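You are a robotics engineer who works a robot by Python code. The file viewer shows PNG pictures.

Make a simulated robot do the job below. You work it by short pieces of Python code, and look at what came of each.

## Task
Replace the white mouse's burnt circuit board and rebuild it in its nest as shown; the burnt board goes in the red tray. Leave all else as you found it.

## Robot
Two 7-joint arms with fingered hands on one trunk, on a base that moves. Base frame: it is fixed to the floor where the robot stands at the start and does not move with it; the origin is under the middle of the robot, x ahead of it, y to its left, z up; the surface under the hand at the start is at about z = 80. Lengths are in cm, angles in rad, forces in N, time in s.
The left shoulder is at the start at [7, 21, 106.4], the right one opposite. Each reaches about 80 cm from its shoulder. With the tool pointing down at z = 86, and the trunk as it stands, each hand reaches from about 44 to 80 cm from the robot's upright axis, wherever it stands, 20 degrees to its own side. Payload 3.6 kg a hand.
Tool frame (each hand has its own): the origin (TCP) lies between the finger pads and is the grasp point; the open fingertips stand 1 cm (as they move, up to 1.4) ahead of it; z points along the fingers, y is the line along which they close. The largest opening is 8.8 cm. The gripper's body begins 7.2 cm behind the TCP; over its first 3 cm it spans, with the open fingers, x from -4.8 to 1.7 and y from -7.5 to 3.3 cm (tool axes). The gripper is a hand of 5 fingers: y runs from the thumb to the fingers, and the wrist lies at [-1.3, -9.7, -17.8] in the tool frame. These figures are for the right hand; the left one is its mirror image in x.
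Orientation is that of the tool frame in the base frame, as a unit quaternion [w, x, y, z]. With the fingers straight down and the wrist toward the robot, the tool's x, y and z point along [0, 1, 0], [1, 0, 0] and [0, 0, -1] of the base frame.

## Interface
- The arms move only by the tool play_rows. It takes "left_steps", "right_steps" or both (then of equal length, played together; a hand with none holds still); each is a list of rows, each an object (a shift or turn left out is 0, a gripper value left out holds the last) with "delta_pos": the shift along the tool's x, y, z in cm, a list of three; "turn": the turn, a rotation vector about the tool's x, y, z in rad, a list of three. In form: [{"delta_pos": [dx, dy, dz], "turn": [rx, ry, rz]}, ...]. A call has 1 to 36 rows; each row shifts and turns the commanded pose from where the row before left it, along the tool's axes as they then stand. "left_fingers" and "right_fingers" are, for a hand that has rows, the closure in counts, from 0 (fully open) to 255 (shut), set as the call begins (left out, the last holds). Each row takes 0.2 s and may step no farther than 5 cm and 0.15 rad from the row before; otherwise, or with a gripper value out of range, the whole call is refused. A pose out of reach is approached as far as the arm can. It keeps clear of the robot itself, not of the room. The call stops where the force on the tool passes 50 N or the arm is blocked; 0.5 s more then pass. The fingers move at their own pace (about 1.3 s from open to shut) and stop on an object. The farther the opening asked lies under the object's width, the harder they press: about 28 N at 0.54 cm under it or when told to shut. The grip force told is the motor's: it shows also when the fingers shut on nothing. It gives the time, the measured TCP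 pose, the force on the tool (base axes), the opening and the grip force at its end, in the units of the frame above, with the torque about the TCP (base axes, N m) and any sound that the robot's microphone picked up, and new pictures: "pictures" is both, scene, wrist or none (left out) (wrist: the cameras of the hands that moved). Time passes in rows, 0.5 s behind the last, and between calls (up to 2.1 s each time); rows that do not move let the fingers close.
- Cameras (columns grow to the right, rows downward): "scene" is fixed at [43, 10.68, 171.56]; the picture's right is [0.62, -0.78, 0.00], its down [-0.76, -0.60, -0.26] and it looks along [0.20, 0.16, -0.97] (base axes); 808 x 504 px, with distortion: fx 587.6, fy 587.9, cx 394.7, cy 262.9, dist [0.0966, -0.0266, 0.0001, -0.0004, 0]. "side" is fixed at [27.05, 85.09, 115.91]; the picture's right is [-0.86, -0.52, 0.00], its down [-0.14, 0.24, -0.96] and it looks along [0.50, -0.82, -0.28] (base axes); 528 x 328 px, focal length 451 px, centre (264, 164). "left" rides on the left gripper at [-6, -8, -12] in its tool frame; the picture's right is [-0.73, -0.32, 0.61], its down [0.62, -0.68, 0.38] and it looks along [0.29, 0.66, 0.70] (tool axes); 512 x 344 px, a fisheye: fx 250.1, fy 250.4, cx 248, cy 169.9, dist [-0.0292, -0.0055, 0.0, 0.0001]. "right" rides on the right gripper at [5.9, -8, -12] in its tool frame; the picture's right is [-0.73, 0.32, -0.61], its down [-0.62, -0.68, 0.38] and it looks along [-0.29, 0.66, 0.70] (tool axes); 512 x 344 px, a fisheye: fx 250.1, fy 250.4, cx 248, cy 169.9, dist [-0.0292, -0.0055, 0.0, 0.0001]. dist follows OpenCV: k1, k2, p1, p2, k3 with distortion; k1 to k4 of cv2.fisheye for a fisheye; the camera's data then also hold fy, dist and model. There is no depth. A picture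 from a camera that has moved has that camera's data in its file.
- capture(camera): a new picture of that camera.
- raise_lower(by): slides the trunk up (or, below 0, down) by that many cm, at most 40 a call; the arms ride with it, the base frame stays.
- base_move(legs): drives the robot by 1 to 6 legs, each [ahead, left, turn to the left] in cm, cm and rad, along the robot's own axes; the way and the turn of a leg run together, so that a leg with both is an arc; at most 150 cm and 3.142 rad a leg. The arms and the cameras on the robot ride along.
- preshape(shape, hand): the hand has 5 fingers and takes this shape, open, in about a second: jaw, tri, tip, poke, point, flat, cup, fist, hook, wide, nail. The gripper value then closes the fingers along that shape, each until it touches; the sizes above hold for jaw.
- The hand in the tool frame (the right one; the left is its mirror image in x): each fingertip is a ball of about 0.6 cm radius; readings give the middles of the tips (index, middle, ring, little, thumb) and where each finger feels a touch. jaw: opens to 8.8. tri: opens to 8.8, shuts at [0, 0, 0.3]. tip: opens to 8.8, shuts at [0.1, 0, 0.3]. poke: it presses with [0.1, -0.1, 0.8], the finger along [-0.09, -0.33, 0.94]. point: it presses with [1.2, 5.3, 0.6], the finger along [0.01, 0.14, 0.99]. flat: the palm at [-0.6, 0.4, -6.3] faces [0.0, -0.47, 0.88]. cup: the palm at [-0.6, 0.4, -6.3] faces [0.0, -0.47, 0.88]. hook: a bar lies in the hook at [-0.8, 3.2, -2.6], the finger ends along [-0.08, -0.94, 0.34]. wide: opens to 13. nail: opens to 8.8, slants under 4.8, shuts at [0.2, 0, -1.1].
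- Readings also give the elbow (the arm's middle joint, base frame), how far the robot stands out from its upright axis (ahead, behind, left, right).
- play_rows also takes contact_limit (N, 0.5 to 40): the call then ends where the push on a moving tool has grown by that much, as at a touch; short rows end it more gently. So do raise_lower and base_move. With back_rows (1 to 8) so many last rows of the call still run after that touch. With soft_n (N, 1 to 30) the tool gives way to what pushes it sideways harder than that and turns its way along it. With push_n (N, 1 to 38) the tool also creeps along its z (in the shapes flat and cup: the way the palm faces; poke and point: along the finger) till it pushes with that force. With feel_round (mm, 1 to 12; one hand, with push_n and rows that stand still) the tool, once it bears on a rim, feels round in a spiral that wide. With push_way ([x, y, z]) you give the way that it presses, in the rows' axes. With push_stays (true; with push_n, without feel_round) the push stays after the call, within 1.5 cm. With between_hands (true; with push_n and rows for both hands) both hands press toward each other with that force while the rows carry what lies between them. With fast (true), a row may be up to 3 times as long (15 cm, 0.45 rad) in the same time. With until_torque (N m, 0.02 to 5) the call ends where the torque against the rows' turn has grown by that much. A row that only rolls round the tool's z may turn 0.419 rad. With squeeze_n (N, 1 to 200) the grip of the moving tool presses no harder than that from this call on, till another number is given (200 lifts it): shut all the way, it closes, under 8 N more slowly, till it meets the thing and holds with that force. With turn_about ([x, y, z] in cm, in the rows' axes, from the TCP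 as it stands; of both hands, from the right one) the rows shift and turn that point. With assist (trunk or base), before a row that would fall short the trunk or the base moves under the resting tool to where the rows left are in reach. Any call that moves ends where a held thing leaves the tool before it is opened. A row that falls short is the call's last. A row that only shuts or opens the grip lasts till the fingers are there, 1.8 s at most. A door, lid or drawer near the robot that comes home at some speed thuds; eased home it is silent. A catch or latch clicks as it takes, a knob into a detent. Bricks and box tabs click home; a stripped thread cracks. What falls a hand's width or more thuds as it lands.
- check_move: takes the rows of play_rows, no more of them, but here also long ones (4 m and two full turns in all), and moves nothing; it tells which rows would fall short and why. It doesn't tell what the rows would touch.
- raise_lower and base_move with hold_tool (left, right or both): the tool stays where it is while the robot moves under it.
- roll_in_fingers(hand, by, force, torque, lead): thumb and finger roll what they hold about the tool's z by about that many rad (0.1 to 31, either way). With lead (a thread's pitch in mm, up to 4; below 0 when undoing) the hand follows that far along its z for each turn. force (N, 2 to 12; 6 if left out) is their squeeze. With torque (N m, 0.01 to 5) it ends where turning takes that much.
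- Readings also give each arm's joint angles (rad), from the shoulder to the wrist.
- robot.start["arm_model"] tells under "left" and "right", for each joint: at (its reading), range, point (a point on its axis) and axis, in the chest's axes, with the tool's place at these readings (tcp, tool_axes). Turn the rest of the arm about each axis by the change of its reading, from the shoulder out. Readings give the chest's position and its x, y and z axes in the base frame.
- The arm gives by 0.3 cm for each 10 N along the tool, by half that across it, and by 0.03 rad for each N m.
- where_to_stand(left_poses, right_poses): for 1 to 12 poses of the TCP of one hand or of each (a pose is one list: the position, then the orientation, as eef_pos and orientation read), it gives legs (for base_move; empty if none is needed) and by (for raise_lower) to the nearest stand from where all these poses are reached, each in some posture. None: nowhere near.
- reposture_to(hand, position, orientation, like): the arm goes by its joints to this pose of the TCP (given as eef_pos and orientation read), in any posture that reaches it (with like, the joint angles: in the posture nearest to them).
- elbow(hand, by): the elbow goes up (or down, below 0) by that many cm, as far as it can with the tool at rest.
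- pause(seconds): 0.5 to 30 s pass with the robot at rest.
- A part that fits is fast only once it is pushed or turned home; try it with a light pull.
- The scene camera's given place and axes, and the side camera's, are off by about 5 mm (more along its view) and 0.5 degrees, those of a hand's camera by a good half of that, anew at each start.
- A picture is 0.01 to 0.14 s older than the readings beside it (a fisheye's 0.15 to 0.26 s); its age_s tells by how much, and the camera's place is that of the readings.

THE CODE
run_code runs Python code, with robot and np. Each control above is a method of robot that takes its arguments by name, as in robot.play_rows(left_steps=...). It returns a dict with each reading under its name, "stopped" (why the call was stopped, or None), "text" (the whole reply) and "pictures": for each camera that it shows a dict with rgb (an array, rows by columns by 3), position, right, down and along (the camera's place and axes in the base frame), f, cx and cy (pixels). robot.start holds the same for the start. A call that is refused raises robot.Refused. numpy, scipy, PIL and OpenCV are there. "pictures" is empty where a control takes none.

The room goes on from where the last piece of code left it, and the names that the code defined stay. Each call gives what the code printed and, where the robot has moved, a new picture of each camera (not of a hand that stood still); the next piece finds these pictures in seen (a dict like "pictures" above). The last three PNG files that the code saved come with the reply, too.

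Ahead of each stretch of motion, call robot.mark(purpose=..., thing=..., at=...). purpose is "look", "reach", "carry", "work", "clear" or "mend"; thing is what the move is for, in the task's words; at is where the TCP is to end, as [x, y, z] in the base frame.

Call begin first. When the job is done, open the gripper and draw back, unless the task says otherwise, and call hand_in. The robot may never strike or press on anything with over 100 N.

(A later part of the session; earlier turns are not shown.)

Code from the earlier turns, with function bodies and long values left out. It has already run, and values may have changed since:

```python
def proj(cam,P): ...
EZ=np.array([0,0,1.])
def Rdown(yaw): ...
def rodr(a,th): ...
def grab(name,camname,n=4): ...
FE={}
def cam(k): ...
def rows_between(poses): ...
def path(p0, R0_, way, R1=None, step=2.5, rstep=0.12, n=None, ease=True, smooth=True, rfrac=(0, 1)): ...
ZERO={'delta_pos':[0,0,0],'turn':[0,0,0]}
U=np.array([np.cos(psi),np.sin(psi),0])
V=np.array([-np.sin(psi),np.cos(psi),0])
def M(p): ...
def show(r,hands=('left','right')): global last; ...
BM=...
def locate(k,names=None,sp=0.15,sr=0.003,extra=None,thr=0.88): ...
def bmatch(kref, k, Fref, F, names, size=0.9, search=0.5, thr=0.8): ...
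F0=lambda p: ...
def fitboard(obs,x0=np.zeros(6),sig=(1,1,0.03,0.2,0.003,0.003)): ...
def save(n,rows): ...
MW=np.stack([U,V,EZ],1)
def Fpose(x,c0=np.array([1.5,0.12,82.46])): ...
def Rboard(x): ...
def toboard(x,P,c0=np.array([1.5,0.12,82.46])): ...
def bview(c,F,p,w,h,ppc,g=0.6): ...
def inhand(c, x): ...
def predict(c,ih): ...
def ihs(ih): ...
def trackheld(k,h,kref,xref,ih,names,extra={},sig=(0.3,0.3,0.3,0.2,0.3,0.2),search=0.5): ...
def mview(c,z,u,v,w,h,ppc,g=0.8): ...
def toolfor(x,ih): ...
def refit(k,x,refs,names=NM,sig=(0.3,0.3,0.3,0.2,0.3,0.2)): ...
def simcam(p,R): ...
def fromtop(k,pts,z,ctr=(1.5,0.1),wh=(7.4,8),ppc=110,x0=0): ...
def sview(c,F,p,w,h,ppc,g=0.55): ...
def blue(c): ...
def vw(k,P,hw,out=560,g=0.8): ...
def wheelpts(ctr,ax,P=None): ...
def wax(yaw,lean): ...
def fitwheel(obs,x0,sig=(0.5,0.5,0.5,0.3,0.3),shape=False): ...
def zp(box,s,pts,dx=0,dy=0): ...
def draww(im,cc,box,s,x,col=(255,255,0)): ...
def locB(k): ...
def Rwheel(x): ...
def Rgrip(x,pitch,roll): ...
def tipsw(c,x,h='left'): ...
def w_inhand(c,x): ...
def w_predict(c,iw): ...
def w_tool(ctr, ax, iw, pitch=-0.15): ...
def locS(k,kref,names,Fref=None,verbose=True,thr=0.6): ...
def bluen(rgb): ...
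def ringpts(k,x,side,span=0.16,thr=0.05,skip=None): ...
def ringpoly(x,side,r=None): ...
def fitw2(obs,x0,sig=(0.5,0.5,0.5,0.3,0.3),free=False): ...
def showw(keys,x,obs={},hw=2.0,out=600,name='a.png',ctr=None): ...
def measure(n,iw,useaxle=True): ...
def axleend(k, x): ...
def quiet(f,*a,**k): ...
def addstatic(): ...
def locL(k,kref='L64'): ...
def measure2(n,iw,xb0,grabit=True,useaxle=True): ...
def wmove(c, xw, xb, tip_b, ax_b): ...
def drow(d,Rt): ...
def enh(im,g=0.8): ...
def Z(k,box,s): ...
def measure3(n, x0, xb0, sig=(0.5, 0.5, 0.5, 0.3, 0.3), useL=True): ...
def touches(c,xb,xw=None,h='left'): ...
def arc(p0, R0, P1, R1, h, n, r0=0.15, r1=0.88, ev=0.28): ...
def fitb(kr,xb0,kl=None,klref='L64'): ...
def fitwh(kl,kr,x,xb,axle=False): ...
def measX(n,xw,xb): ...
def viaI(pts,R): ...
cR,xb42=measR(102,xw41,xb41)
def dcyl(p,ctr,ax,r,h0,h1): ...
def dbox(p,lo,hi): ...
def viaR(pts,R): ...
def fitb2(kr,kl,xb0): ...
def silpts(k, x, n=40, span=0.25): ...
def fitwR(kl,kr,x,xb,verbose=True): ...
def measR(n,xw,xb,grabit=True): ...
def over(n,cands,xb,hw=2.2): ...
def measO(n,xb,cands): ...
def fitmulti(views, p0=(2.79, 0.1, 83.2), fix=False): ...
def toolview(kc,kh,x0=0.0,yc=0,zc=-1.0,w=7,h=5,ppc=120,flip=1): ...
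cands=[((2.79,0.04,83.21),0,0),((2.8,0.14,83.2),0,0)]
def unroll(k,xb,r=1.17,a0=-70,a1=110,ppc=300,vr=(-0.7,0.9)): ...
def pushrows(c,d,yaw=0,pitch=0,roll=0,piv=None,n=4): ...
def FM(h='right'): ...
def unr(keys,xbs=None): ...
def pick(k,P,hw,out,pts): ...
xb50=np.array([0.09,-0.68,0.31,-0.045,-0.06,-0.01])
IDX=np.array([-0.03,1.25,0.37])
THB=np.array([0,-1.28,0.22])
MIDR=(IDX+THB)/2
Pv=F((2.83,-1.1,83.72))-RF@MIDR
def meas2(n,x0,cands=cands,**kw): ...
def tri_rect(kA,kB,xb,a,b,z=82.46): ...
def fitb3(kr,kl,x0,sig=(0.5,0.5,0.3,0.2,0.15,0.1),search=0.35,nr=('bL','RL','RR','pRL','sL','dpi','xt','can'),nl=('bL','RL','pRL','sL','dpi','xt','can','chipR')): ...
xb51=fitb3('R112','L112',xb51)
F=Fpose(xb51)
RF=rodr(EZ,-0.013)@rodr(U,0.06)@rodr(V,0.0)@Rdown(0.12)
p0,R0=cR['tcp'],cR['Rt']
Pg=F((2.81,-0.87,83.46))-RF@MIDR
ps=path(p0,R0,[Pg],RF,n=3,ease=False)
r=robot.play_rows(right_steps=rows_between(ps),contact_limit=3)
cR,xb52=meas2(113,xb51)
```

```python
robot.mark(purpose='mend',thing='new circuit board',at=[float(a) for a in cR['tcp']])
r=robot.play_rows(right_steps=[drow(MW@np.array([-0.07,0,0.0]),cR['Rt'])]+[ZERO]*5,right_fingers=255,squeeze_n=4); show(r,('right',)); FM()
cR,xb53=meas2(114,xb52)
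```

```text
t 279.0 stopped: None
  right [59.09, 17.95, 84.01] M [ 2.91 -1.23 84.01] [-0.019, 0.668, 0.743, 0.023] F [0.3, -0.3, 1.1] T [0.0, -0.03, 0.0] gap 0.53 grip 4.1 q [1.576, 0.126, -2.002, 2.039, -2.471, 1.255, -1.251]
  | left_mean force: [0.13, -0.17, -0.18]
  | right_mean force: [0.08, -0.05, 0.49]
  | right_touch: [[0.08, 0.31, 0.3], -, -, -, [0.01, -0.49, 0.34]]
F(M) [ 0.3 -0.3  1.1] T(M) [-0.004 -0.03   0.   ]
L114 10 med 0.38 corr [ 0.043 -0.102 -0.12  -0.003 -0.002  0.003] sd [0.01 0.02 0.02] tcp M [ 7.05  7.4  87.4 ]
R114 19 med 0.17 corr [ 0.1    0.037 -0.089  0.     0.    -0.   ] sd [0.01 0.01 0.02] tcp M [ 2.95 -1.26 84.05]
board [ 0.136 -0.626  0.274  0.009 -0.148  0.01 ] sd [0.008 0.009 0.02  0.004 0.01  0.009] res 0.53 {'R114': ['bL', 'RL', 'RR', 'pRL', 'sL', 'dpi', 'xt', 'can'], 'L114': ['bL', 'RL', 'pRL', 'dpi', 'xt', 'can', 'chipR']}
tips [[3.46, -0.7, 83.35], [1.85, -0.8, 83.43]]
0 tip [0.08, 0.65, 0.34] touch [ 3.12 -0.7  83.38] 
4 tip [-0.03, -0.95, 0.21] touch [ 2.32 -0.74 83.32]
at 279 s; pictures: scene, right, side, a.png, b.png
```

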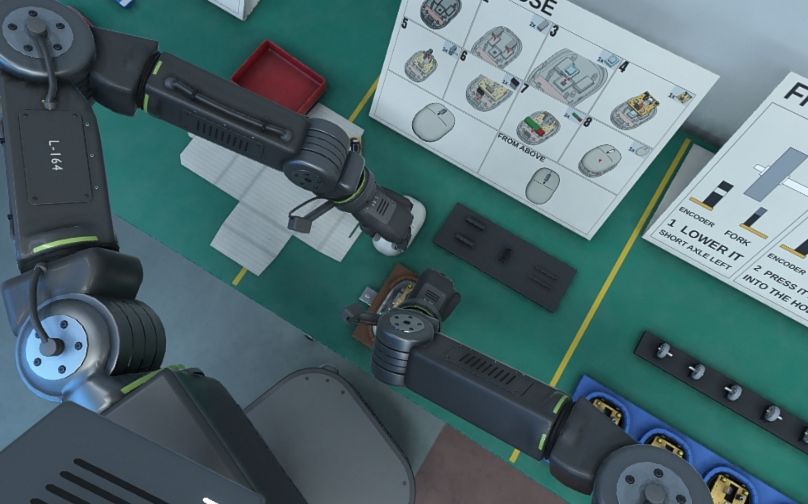

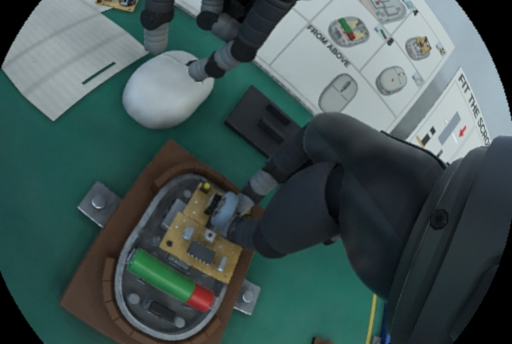

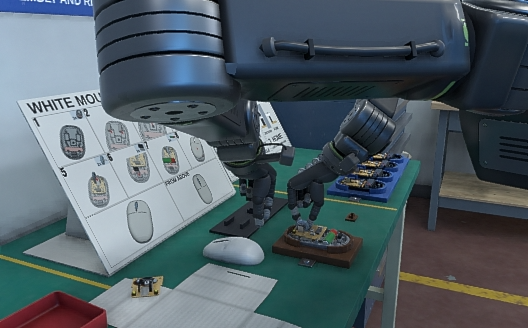

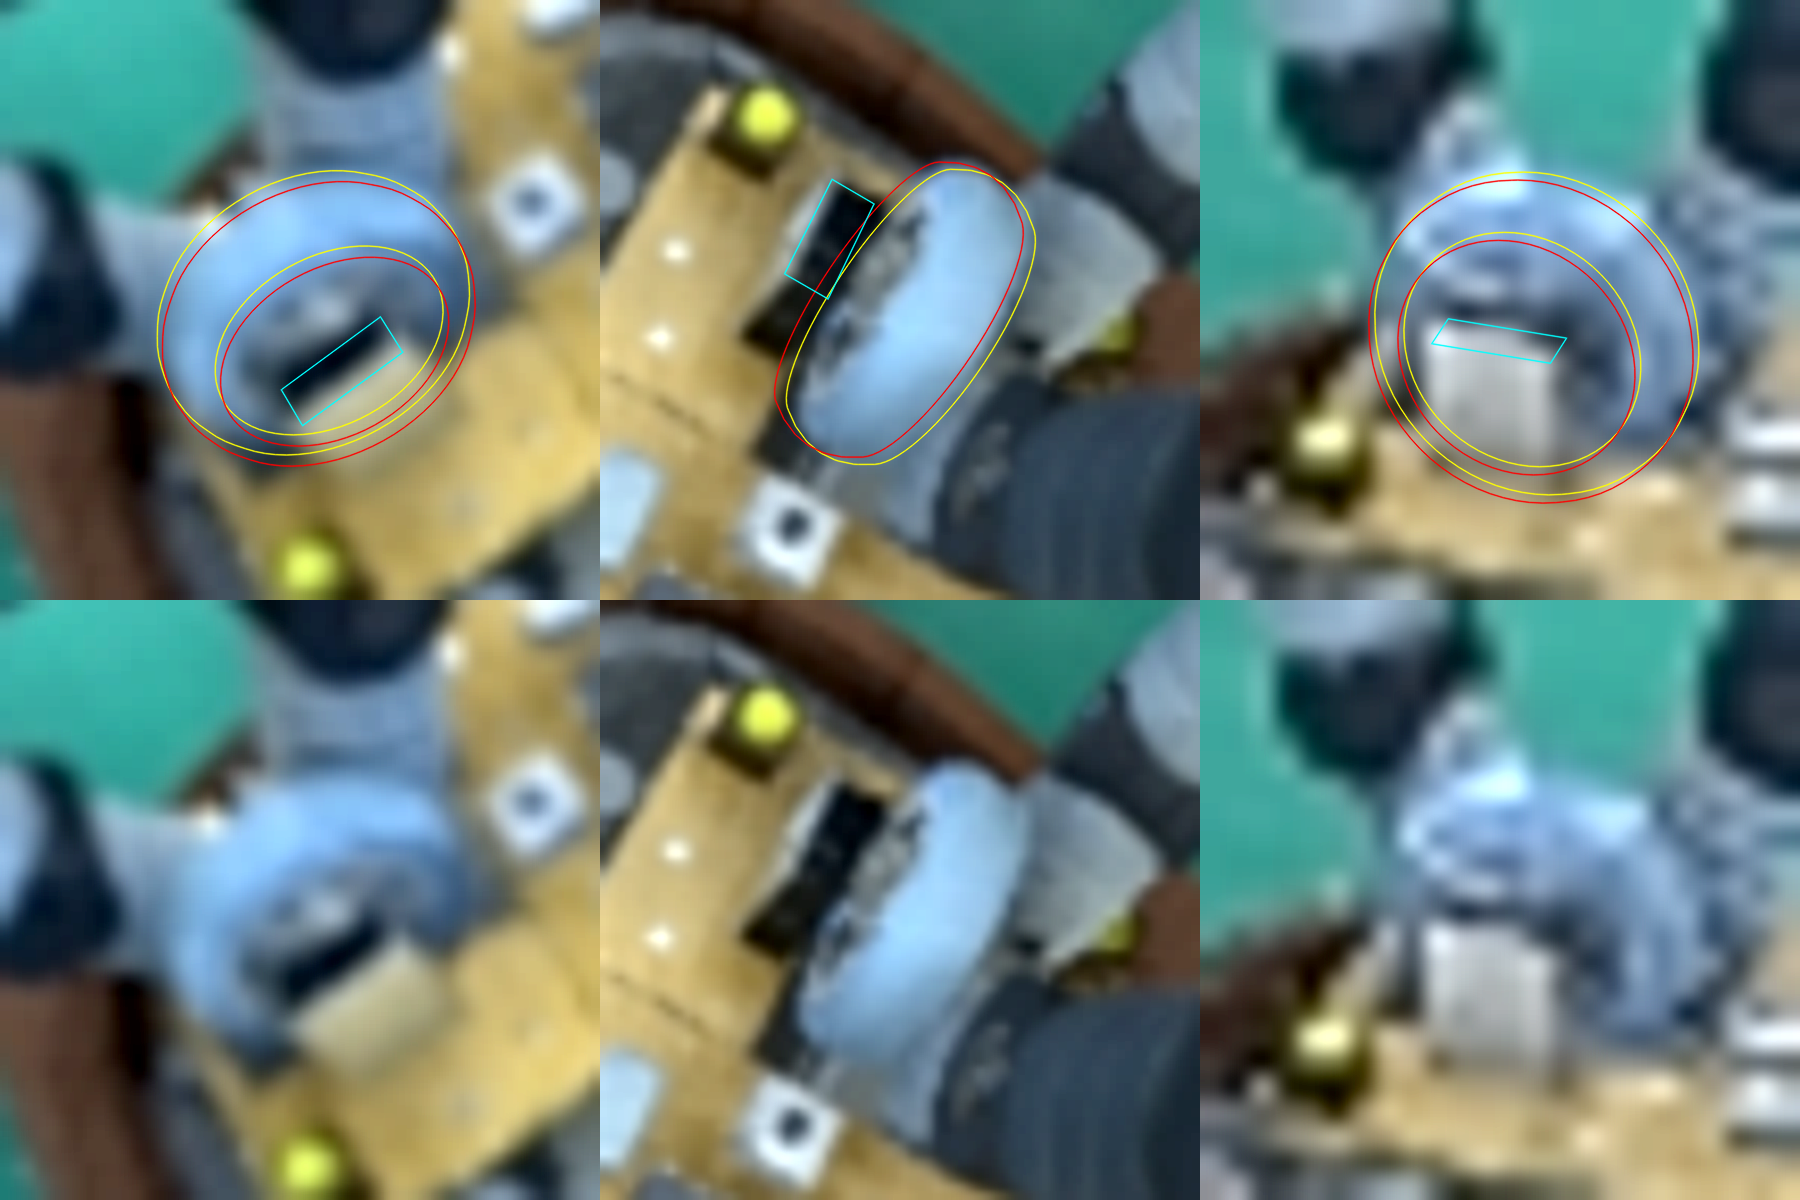

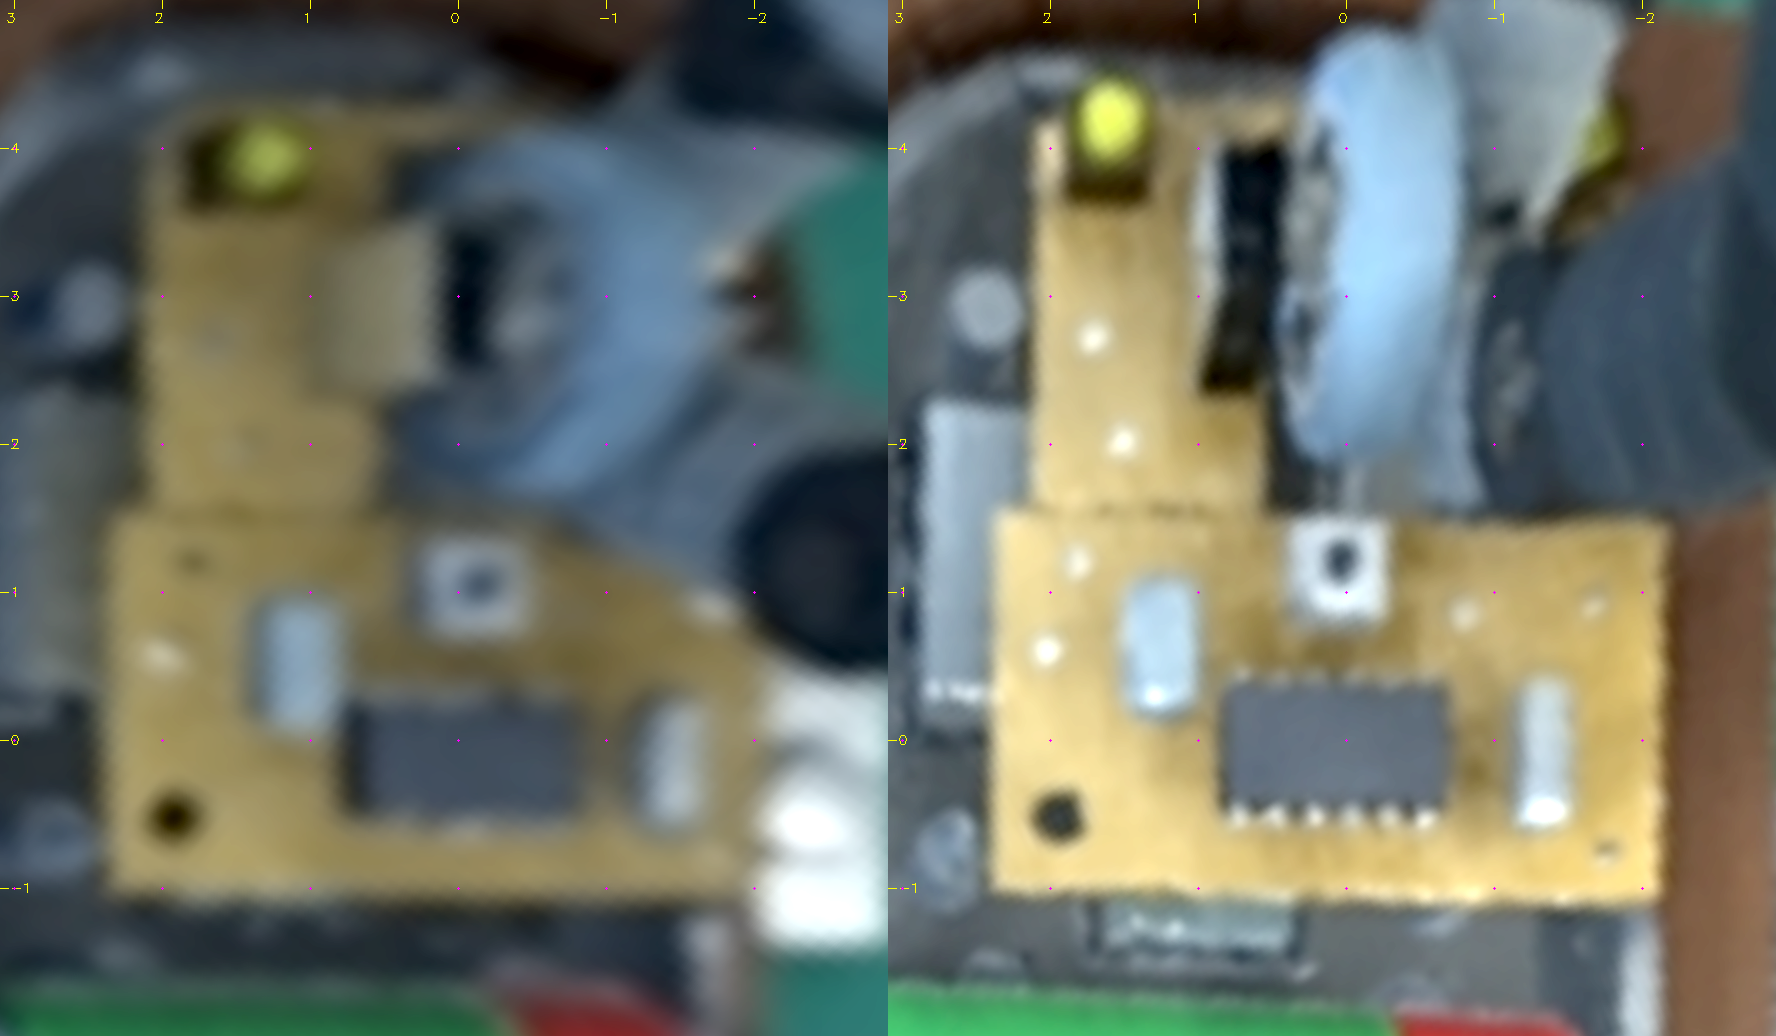

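```python
ims=[mview(cam(k),82.5,1.3,1.6,3.0,6.0,148,0.6) for k in ('L111','R111','L114','R114')]
save('a.png',[ims])
ims=[mview(cam(k),82.5,1.3,1.6,3.0,6.0,148,0.6) for k in ('L102','R102','L110','R110')]
save('b.png',[ims])
print({n:np.round(M(f['P']),2).tolist() for n,f in FE.items()})
```

```text
{'card0': [14.54, 12.72, 80.13], 'card1': [2.1, 13.06, 80.1], 'card2': [-6.7, 22.75, 80.1], 'card3': [-6.46, 32.22, 80.13], 'card4': [1.87, 22.02, 80.1], 'card5': [15.24, 21.85, 80.12], 'card6': [23.62, 22.17, 80.12], 'card7': [10.26, 13.89, 80.07], 'card8': [6.43, 14.05, 80.12], 'card9': [-6.62, 25.48, 79.99], 'card10': [2.14, 32.65, 80.07], 'card11': [15.34, 32.42, 80.06], 'card12': [2.56, 44.39, 80.1], 'tab0': [-1.21, 7.19, 80.25], 'tab1': [1.0, 7.16, 80.34], 'tab2': [-1.5, -6.75, 80.24], 'tab3': [0.84, -6.83, 80.29], 'tabL': [-0.23, 6.25, 80.59], 'tabR': [-0.27, -5.13, 80.4], 'mat0': [12.88, 2.13, 80.06], 'mat1': [20.87, 2.08, 80.19], 'mat2': [12.77, -19.97, 80.22], 'mat3': [20.72, -19.83, 80.25], 'yel1': [-9.57, 25.51, 79.83], 'brd': [16.86, -14.26, 81.09], 'sign0': [34.93, 21.32, 95.5], 'sign1': [34.88, 11.21, 95.47], 'sign2': [34.83, 1.15, 95.45], 'sign3': [34.79, -8.98, 95.42], 'sign4': [39.26, 1.09, 103.07], 'sign5': [39.23, -9.06, 103.05], 'sign6': [32.45, 16.84, 91.22], 'sign7': [32.93, 5.91, 92.13], 'sign8': [32.62, -3.0, 91.64], 'sign9': [32.7, -13.45, 91.83], 'sign10': [36.38, 7.33, 98.08], 'sign11': [37.16, -2.97, 99.5], 'sign12': [36.98, -13.59, 99.22], 'sign13': [30.57, -0.5, 88.08], 'sign14': [30.55, -4.66, 88.07], 'sign15': [39.03, -17.52, 102.79], 'sign16': [34.79, -7.42, 95.43], 'signb0': [28.76, 11.75, 84.94], 'signb1': [28.48, -8.57, 84.52], 'b_bR': [3.75, -1.46, 83.01], 'b_bL': [3.79, 1.64, 82.99], 'b_dpi': [1.03, 0.12, 82.86], 'b_pRL': [-0.52, 1.94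, 82.51], 'b_pFR': [3.12, -1.46, 82.44], 'b_RR': [-1.09, -2.17, 82.4], 'b_RL': [-1.03, 2.41, 82.48], 'b_sL': [1.5, 2.4, 82.5]}
at 279 s; pictures: a.png, b.png
```

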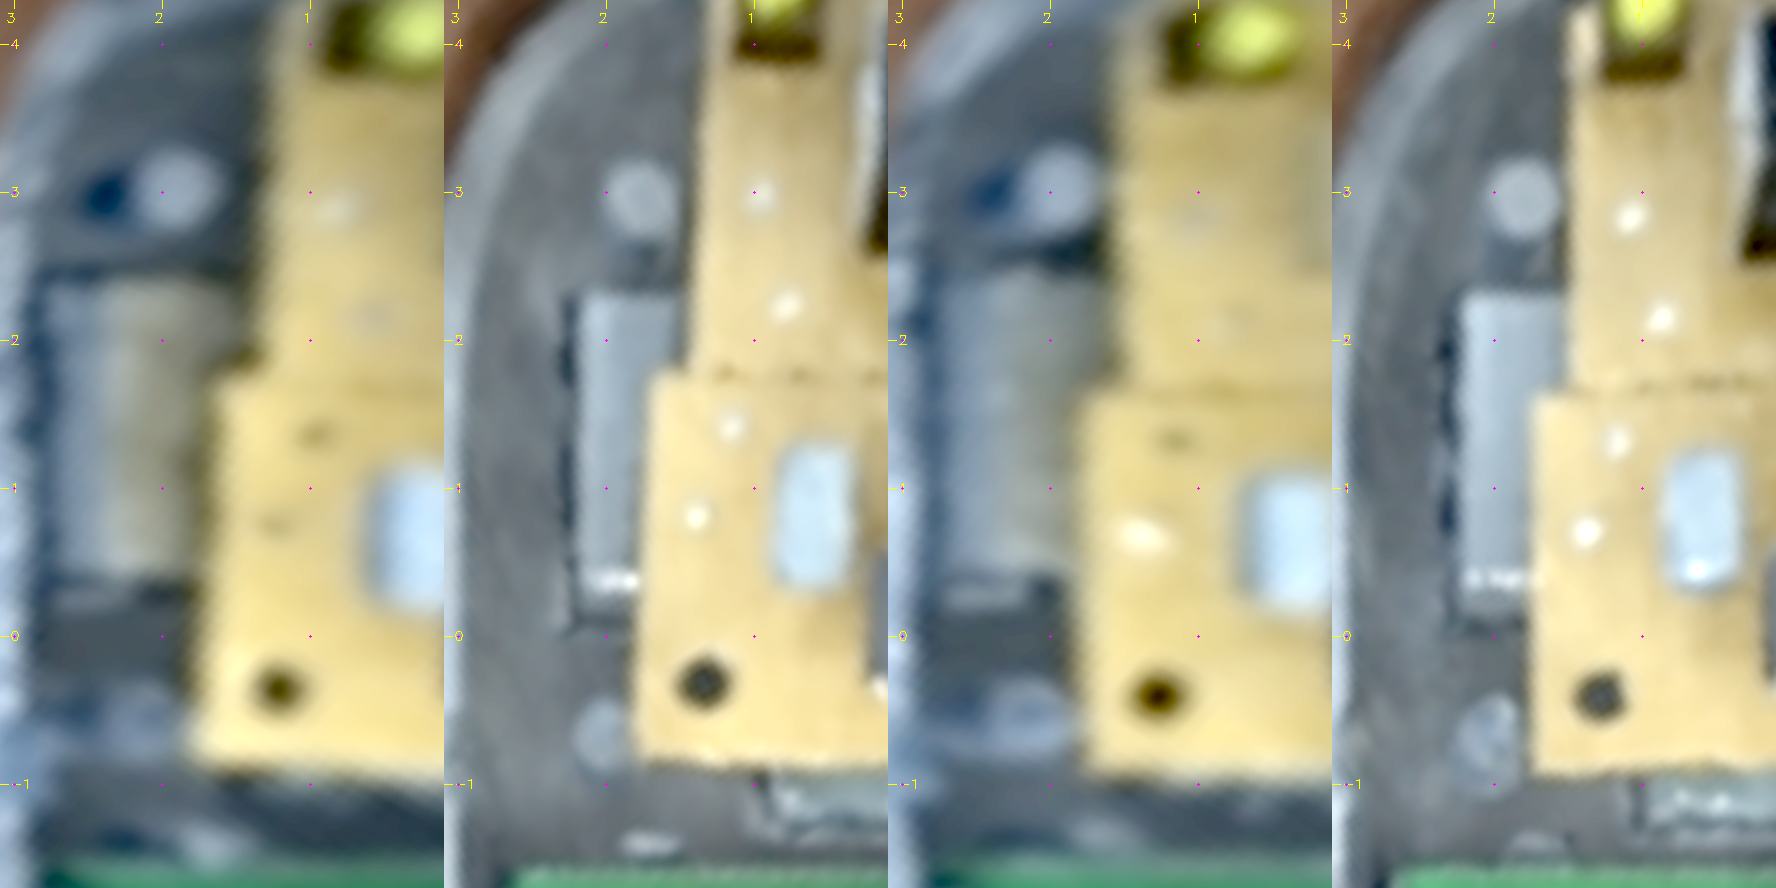

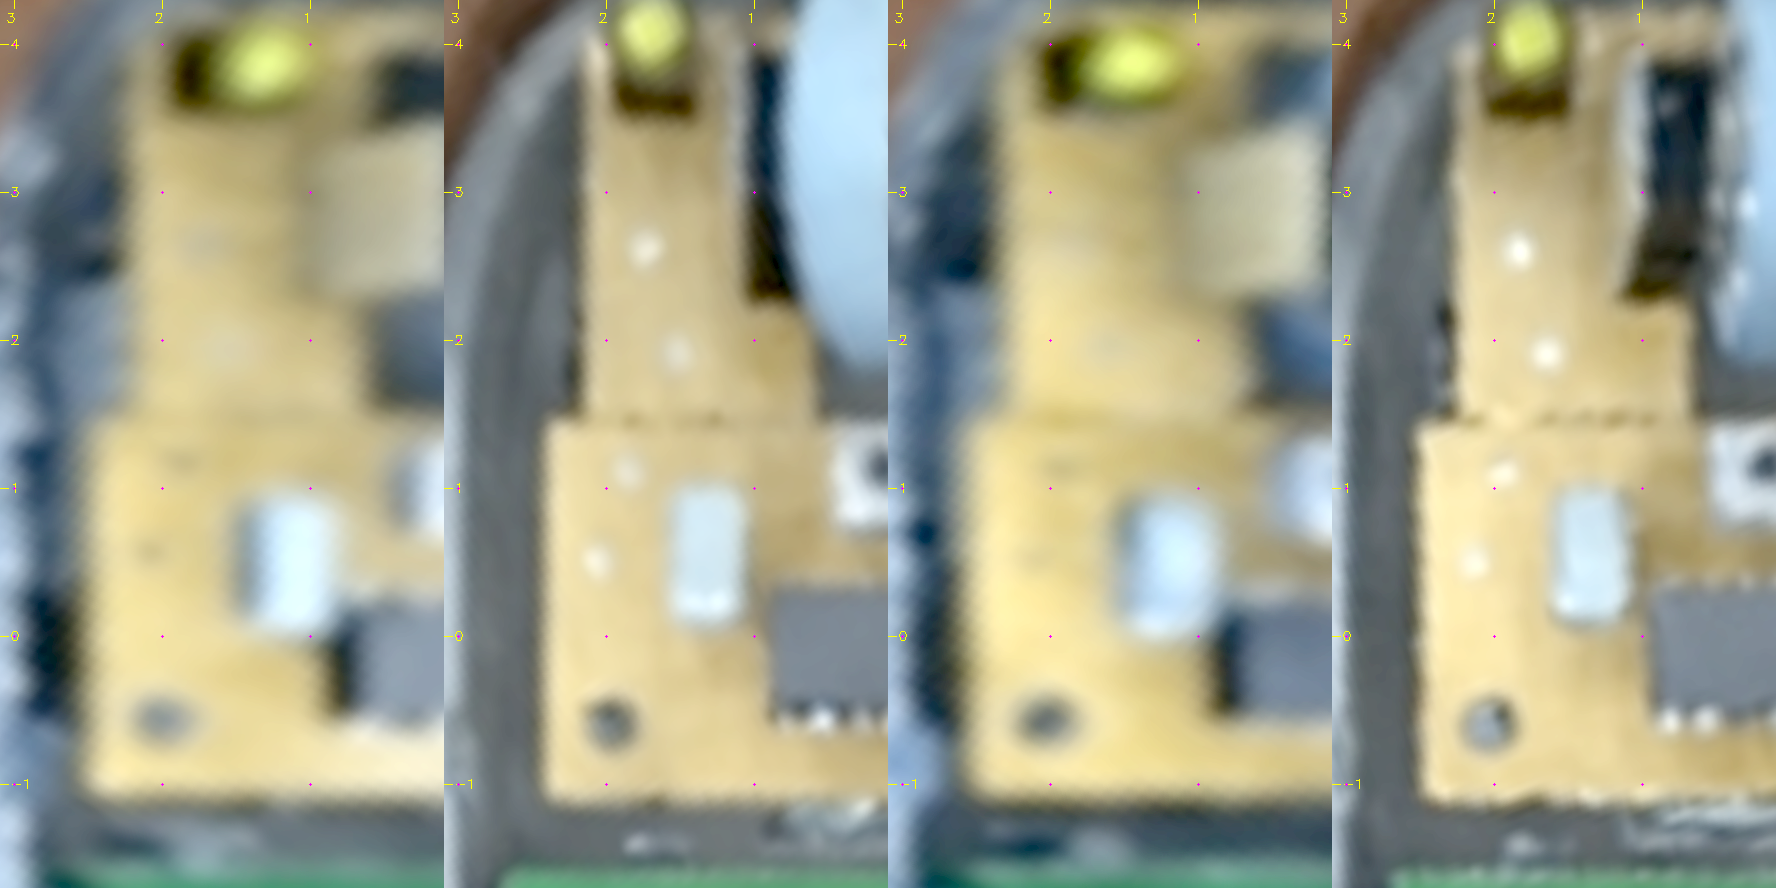

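```python
xS=np.array([-0.045,0.075,-0.035,0.012,0,0])
def handfor(c,x,xt):
    # hand pose that puts the held board (now at x) at xt
    c0=(1.5,0.12,82.46); Q=Rboard(xt)@Rboard(x).T
    return Fpose(xt)(c0)+Q@(c['tcp']-Fpose(x)(c0)),Q@c['Rt']
def boardway(c,x,keys,ns):
    ps=[(c['tcp'],c['Rt'])]; a=np.array(x,float)
    for b,n in zip(keys,ns):
        b=np.array(b,float)
        for t in np.linspace(0,1,n+1)[1:]: ps.append(handfor(c,x,a+(b-a)*t))
        a=b
    return ps
k1=np.array([0.1,-0.58,0.58,0.01,-0.05,0.0]); k2=xS+[0,0,0.47,0,0,0]
ps=boardway(cR,xb53,[k1,np.array([0.04,-0.3,0.56,0.012,0,0]),k2],[3,2,3])
print([M(p).round(2).tolist() for p,_ in ps])
rows=rows_between(ps); print(robot.check_move(right_steps=rows)['text'][:60])
robot.mark(purpose='mend',thing='new circuit board',at=[float(a) for a in ps[-1][0]])
r=robot.play_rows(right_steps=rows,contact_limit=4); show(r,('right',)); FM()
cR,xb54=meas2(115,k2)
```

```text
[[2.95, -1.26, 84.05], [2.94, -1.29, 84.13], [2.92, -1.31, 84.21], [2.91, -1.34, 84.28], [2.88, -1.23, 84.25], [2.85, -1.12, 84.22], [2.82, -0.99, 84.17], [2.79, -0.87, 84.13], [2.77, -0.74, 84.09]]
every row is in reach
right fingertips at the last pose, as 
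t 280.9 stopped: None
  right [58.8, 18.29, 84.19] M [ 2.67 -0.86 84.19] [-0.072, 0.665, 0.74, 0.074] F [0.3, -1.2, 0.1] T [-0.01, 0.01, -0.01] gap 0.57 grip 3.8 q [1.527, 0.213, -1.984, 2.079, -2.566, 1.154, -1.196]
  | right_touch: [[-0.02, 0.38, 0.27], -, -, -, [0.01, -0.6, 0.3]]
F(M) [ 0.2 -1.2  0.1] T(M) [-0.009  0.011 -0.01 ]
L115 10 med 0.30 corr [ 0.034 -0.099 -0.112 -0.003 -0.002  0.003] sd [0.01 0.02 0.02] tcp M [ 7.04  7.39 87.41]
R115 20 med 0.24 corr [ 0.102  0.045 -0.179  0.002  0.    -0.   ] sd [0.01 0.01 0.02] tcp M [ 2.71 -0.88 84.14]
board [-0.286 -0.073  0.343  0.019 -0.03   0.019] sd [0.214 0.307 0.221 0.135 0.128 0.085] res 0.47 {'R115': ['bL'], 'L115': ['bL']}
tips [[3.62, -0.74, 83.5], [2.1, -0.88, 83.64]]
0 tip [0.08, 0.65, 0.34] touch [ 3.34 -0.84 83.54] 
4 tip [-0.06, -0.86, 0.11] touch [ 2.37 -0.77 83.48]
at 281 s; pictures: scene, right, side, a.png, b.png
```

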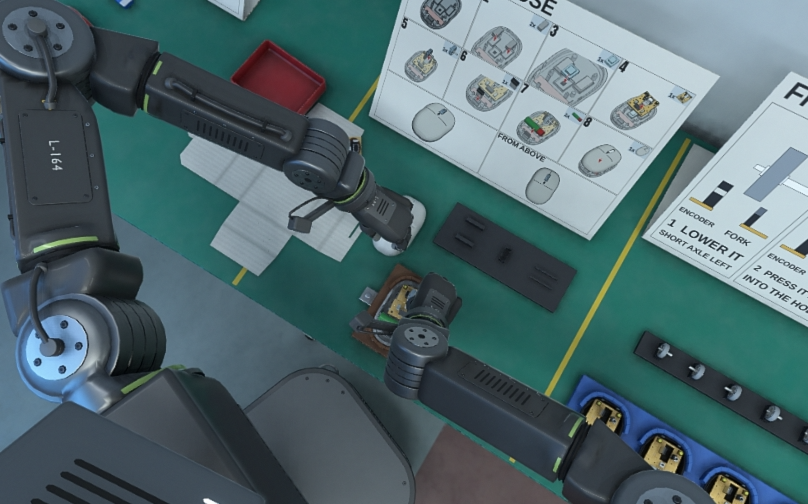

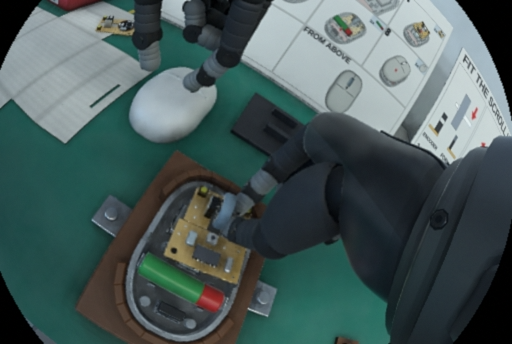

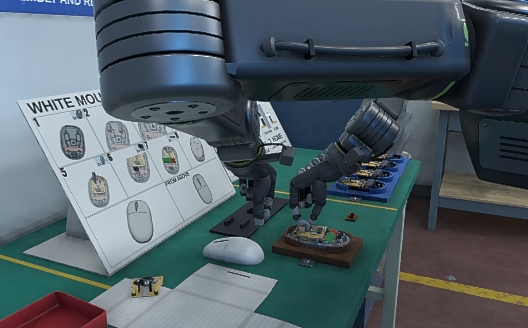

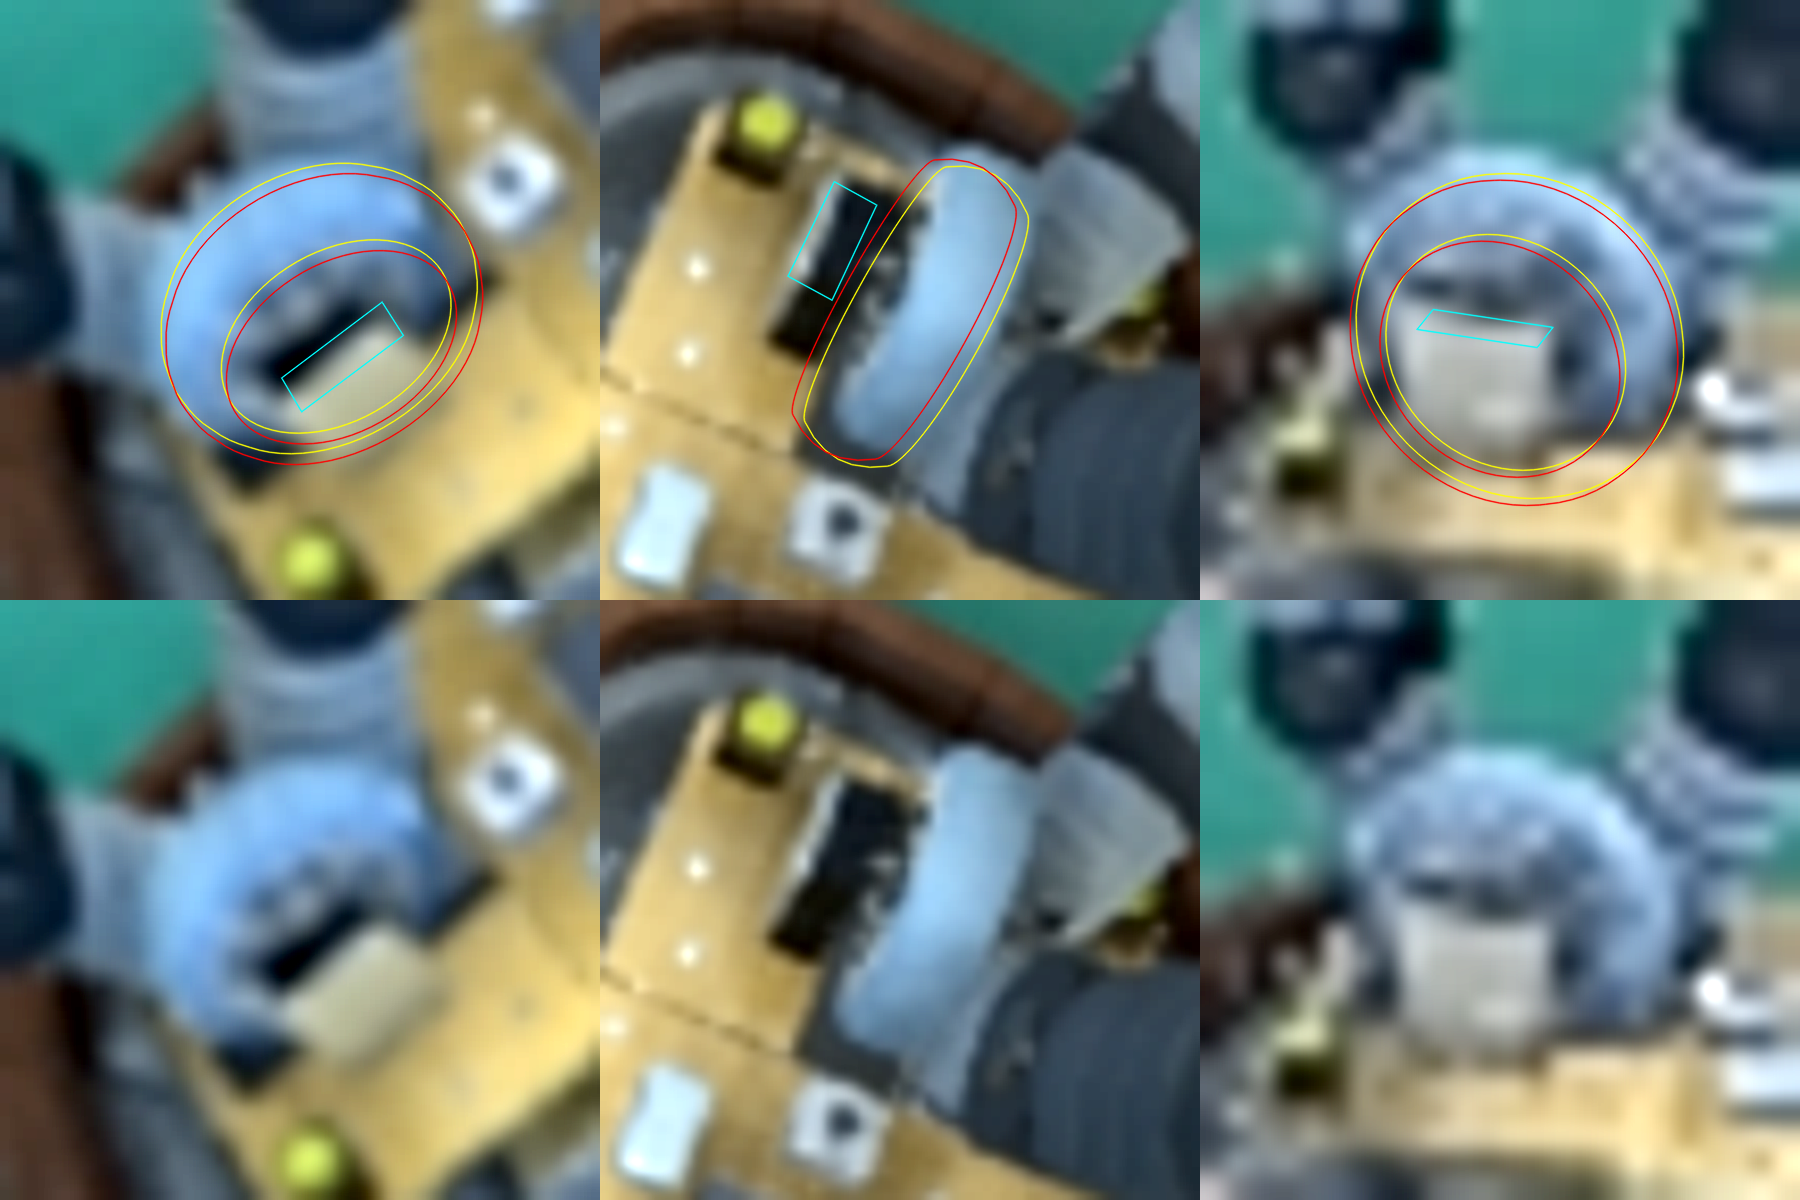

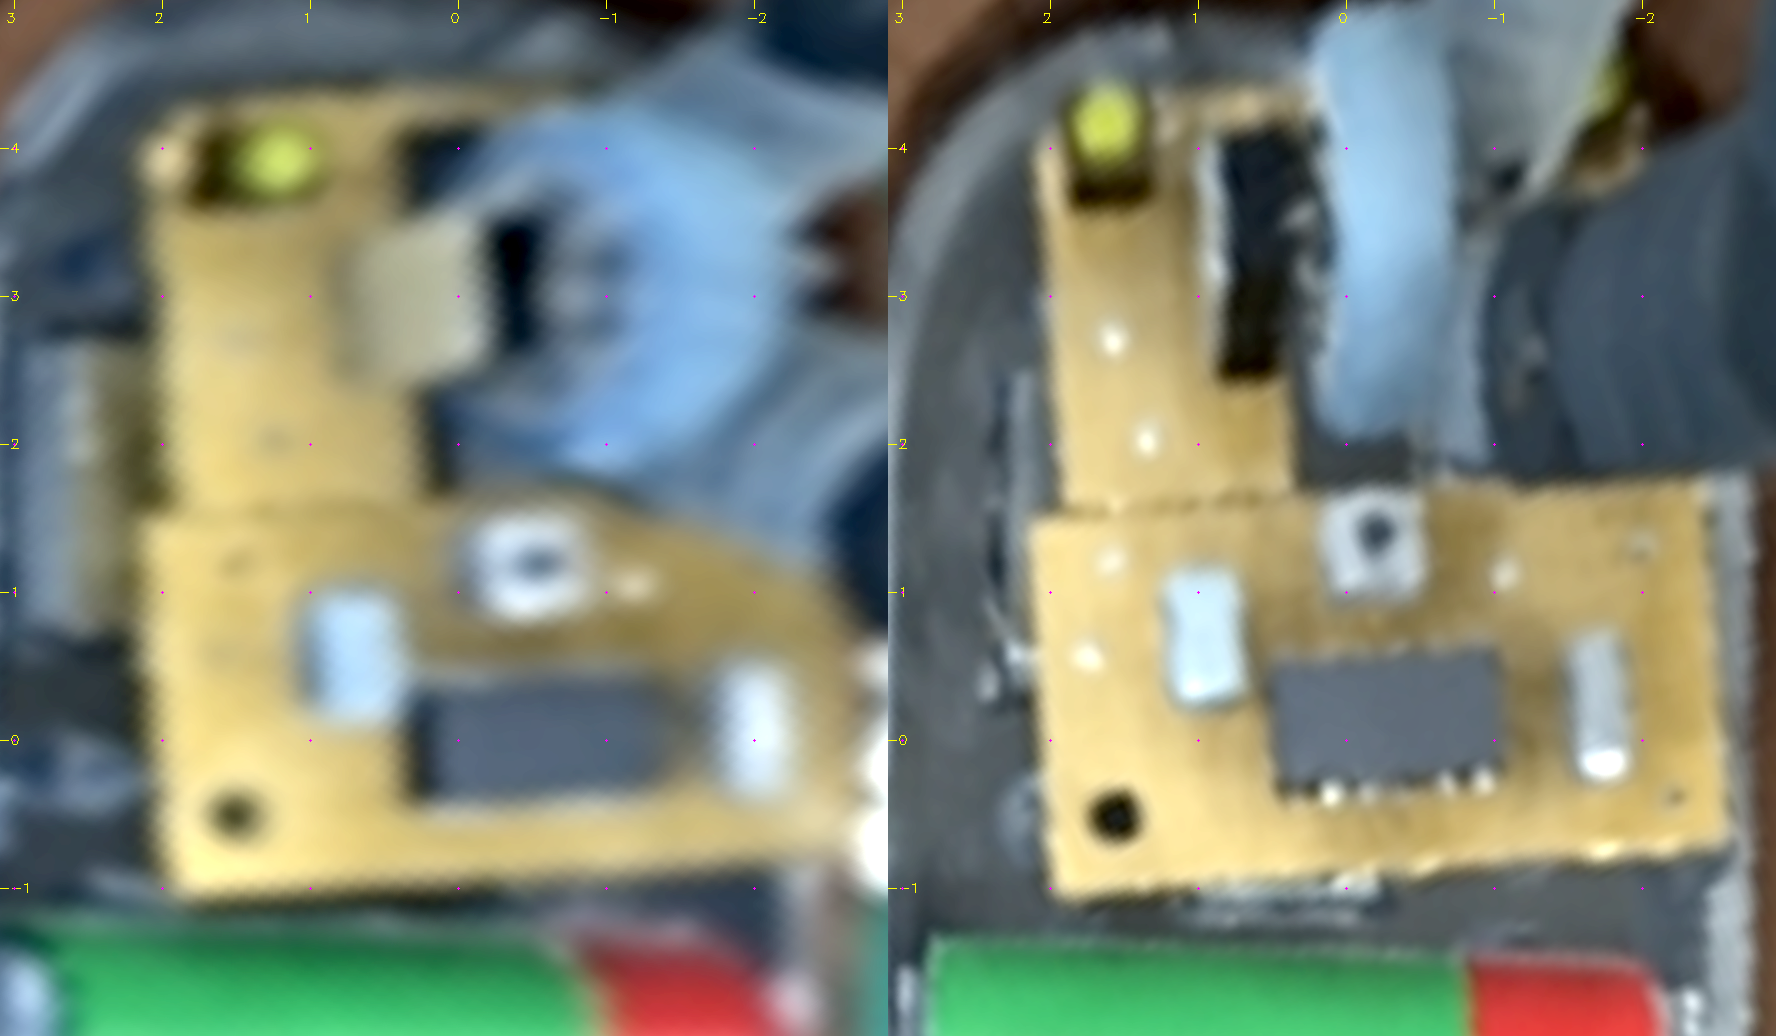

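```python
xb54=fitb3('R115','L115',[-0.12,-0.28,0.35,0.11,-0.03,0.0])
for n in ('RL','RR','FL','FR','pRL','pFR'): print(n,M(Fpose(xb54)(BM[n])).round(2))
touches(cR,xb54,h='right'); print('tips',[toboard(xb54,cR['tcp']+cR['Rt']@np.array(last['right_fingertips'][i])).round(2).tolist() for i in (0,4)])
over(115,cands,xb54)
save('b.png',[[bview(cam(k),Fpose(xb54),(1.5,0.1,82.46),6.0,7.0,148,0.8) for k in ('L115','R115')]])
ims=[]
for k in ('D111','D114','D115','D110'):
    ims.append(sview(cam(k),F0,(1.0,1.9,82.6),8.0,3.6,110,0.6))
save('c.png',[ims[:2],ims[2:]])
```

```text
board [-0.149 -0.269  0.423  0.098 -0.055  0.038] sd [0.009 0.009 0.021 0.004 0.011 0.008] res 0.58 {'R115': ['bL', 'RL', 'pRL', 'sL', 'dpi', 'can'], 'L115': ['bL', 'RL', 'pRL', 'xt', 'can', 'chipR']}
RL [-1.39  1.88 82.87]
RR [-1.   -2.68 83.05]
FL [ 3.84  2.11 82.67]
FR [ 4.24 -1.88 82.89]
pRL [-0.84  1.46 82.91]
pFR [ 3.12 -1.57 82.89]
0 tip [0.08, 0.65, 0.34] touch [ 3.13 -0.8  83.46] 
4 tip [-0.06, -0.86, 0.11] touch [ 2.16 -0.66 83.4 ] 
tips [[3.41, -0.72, 83.43], [1.88, -0.74, 83.55]]
at 281 s; pictures: a.png, b.png, c.png
```

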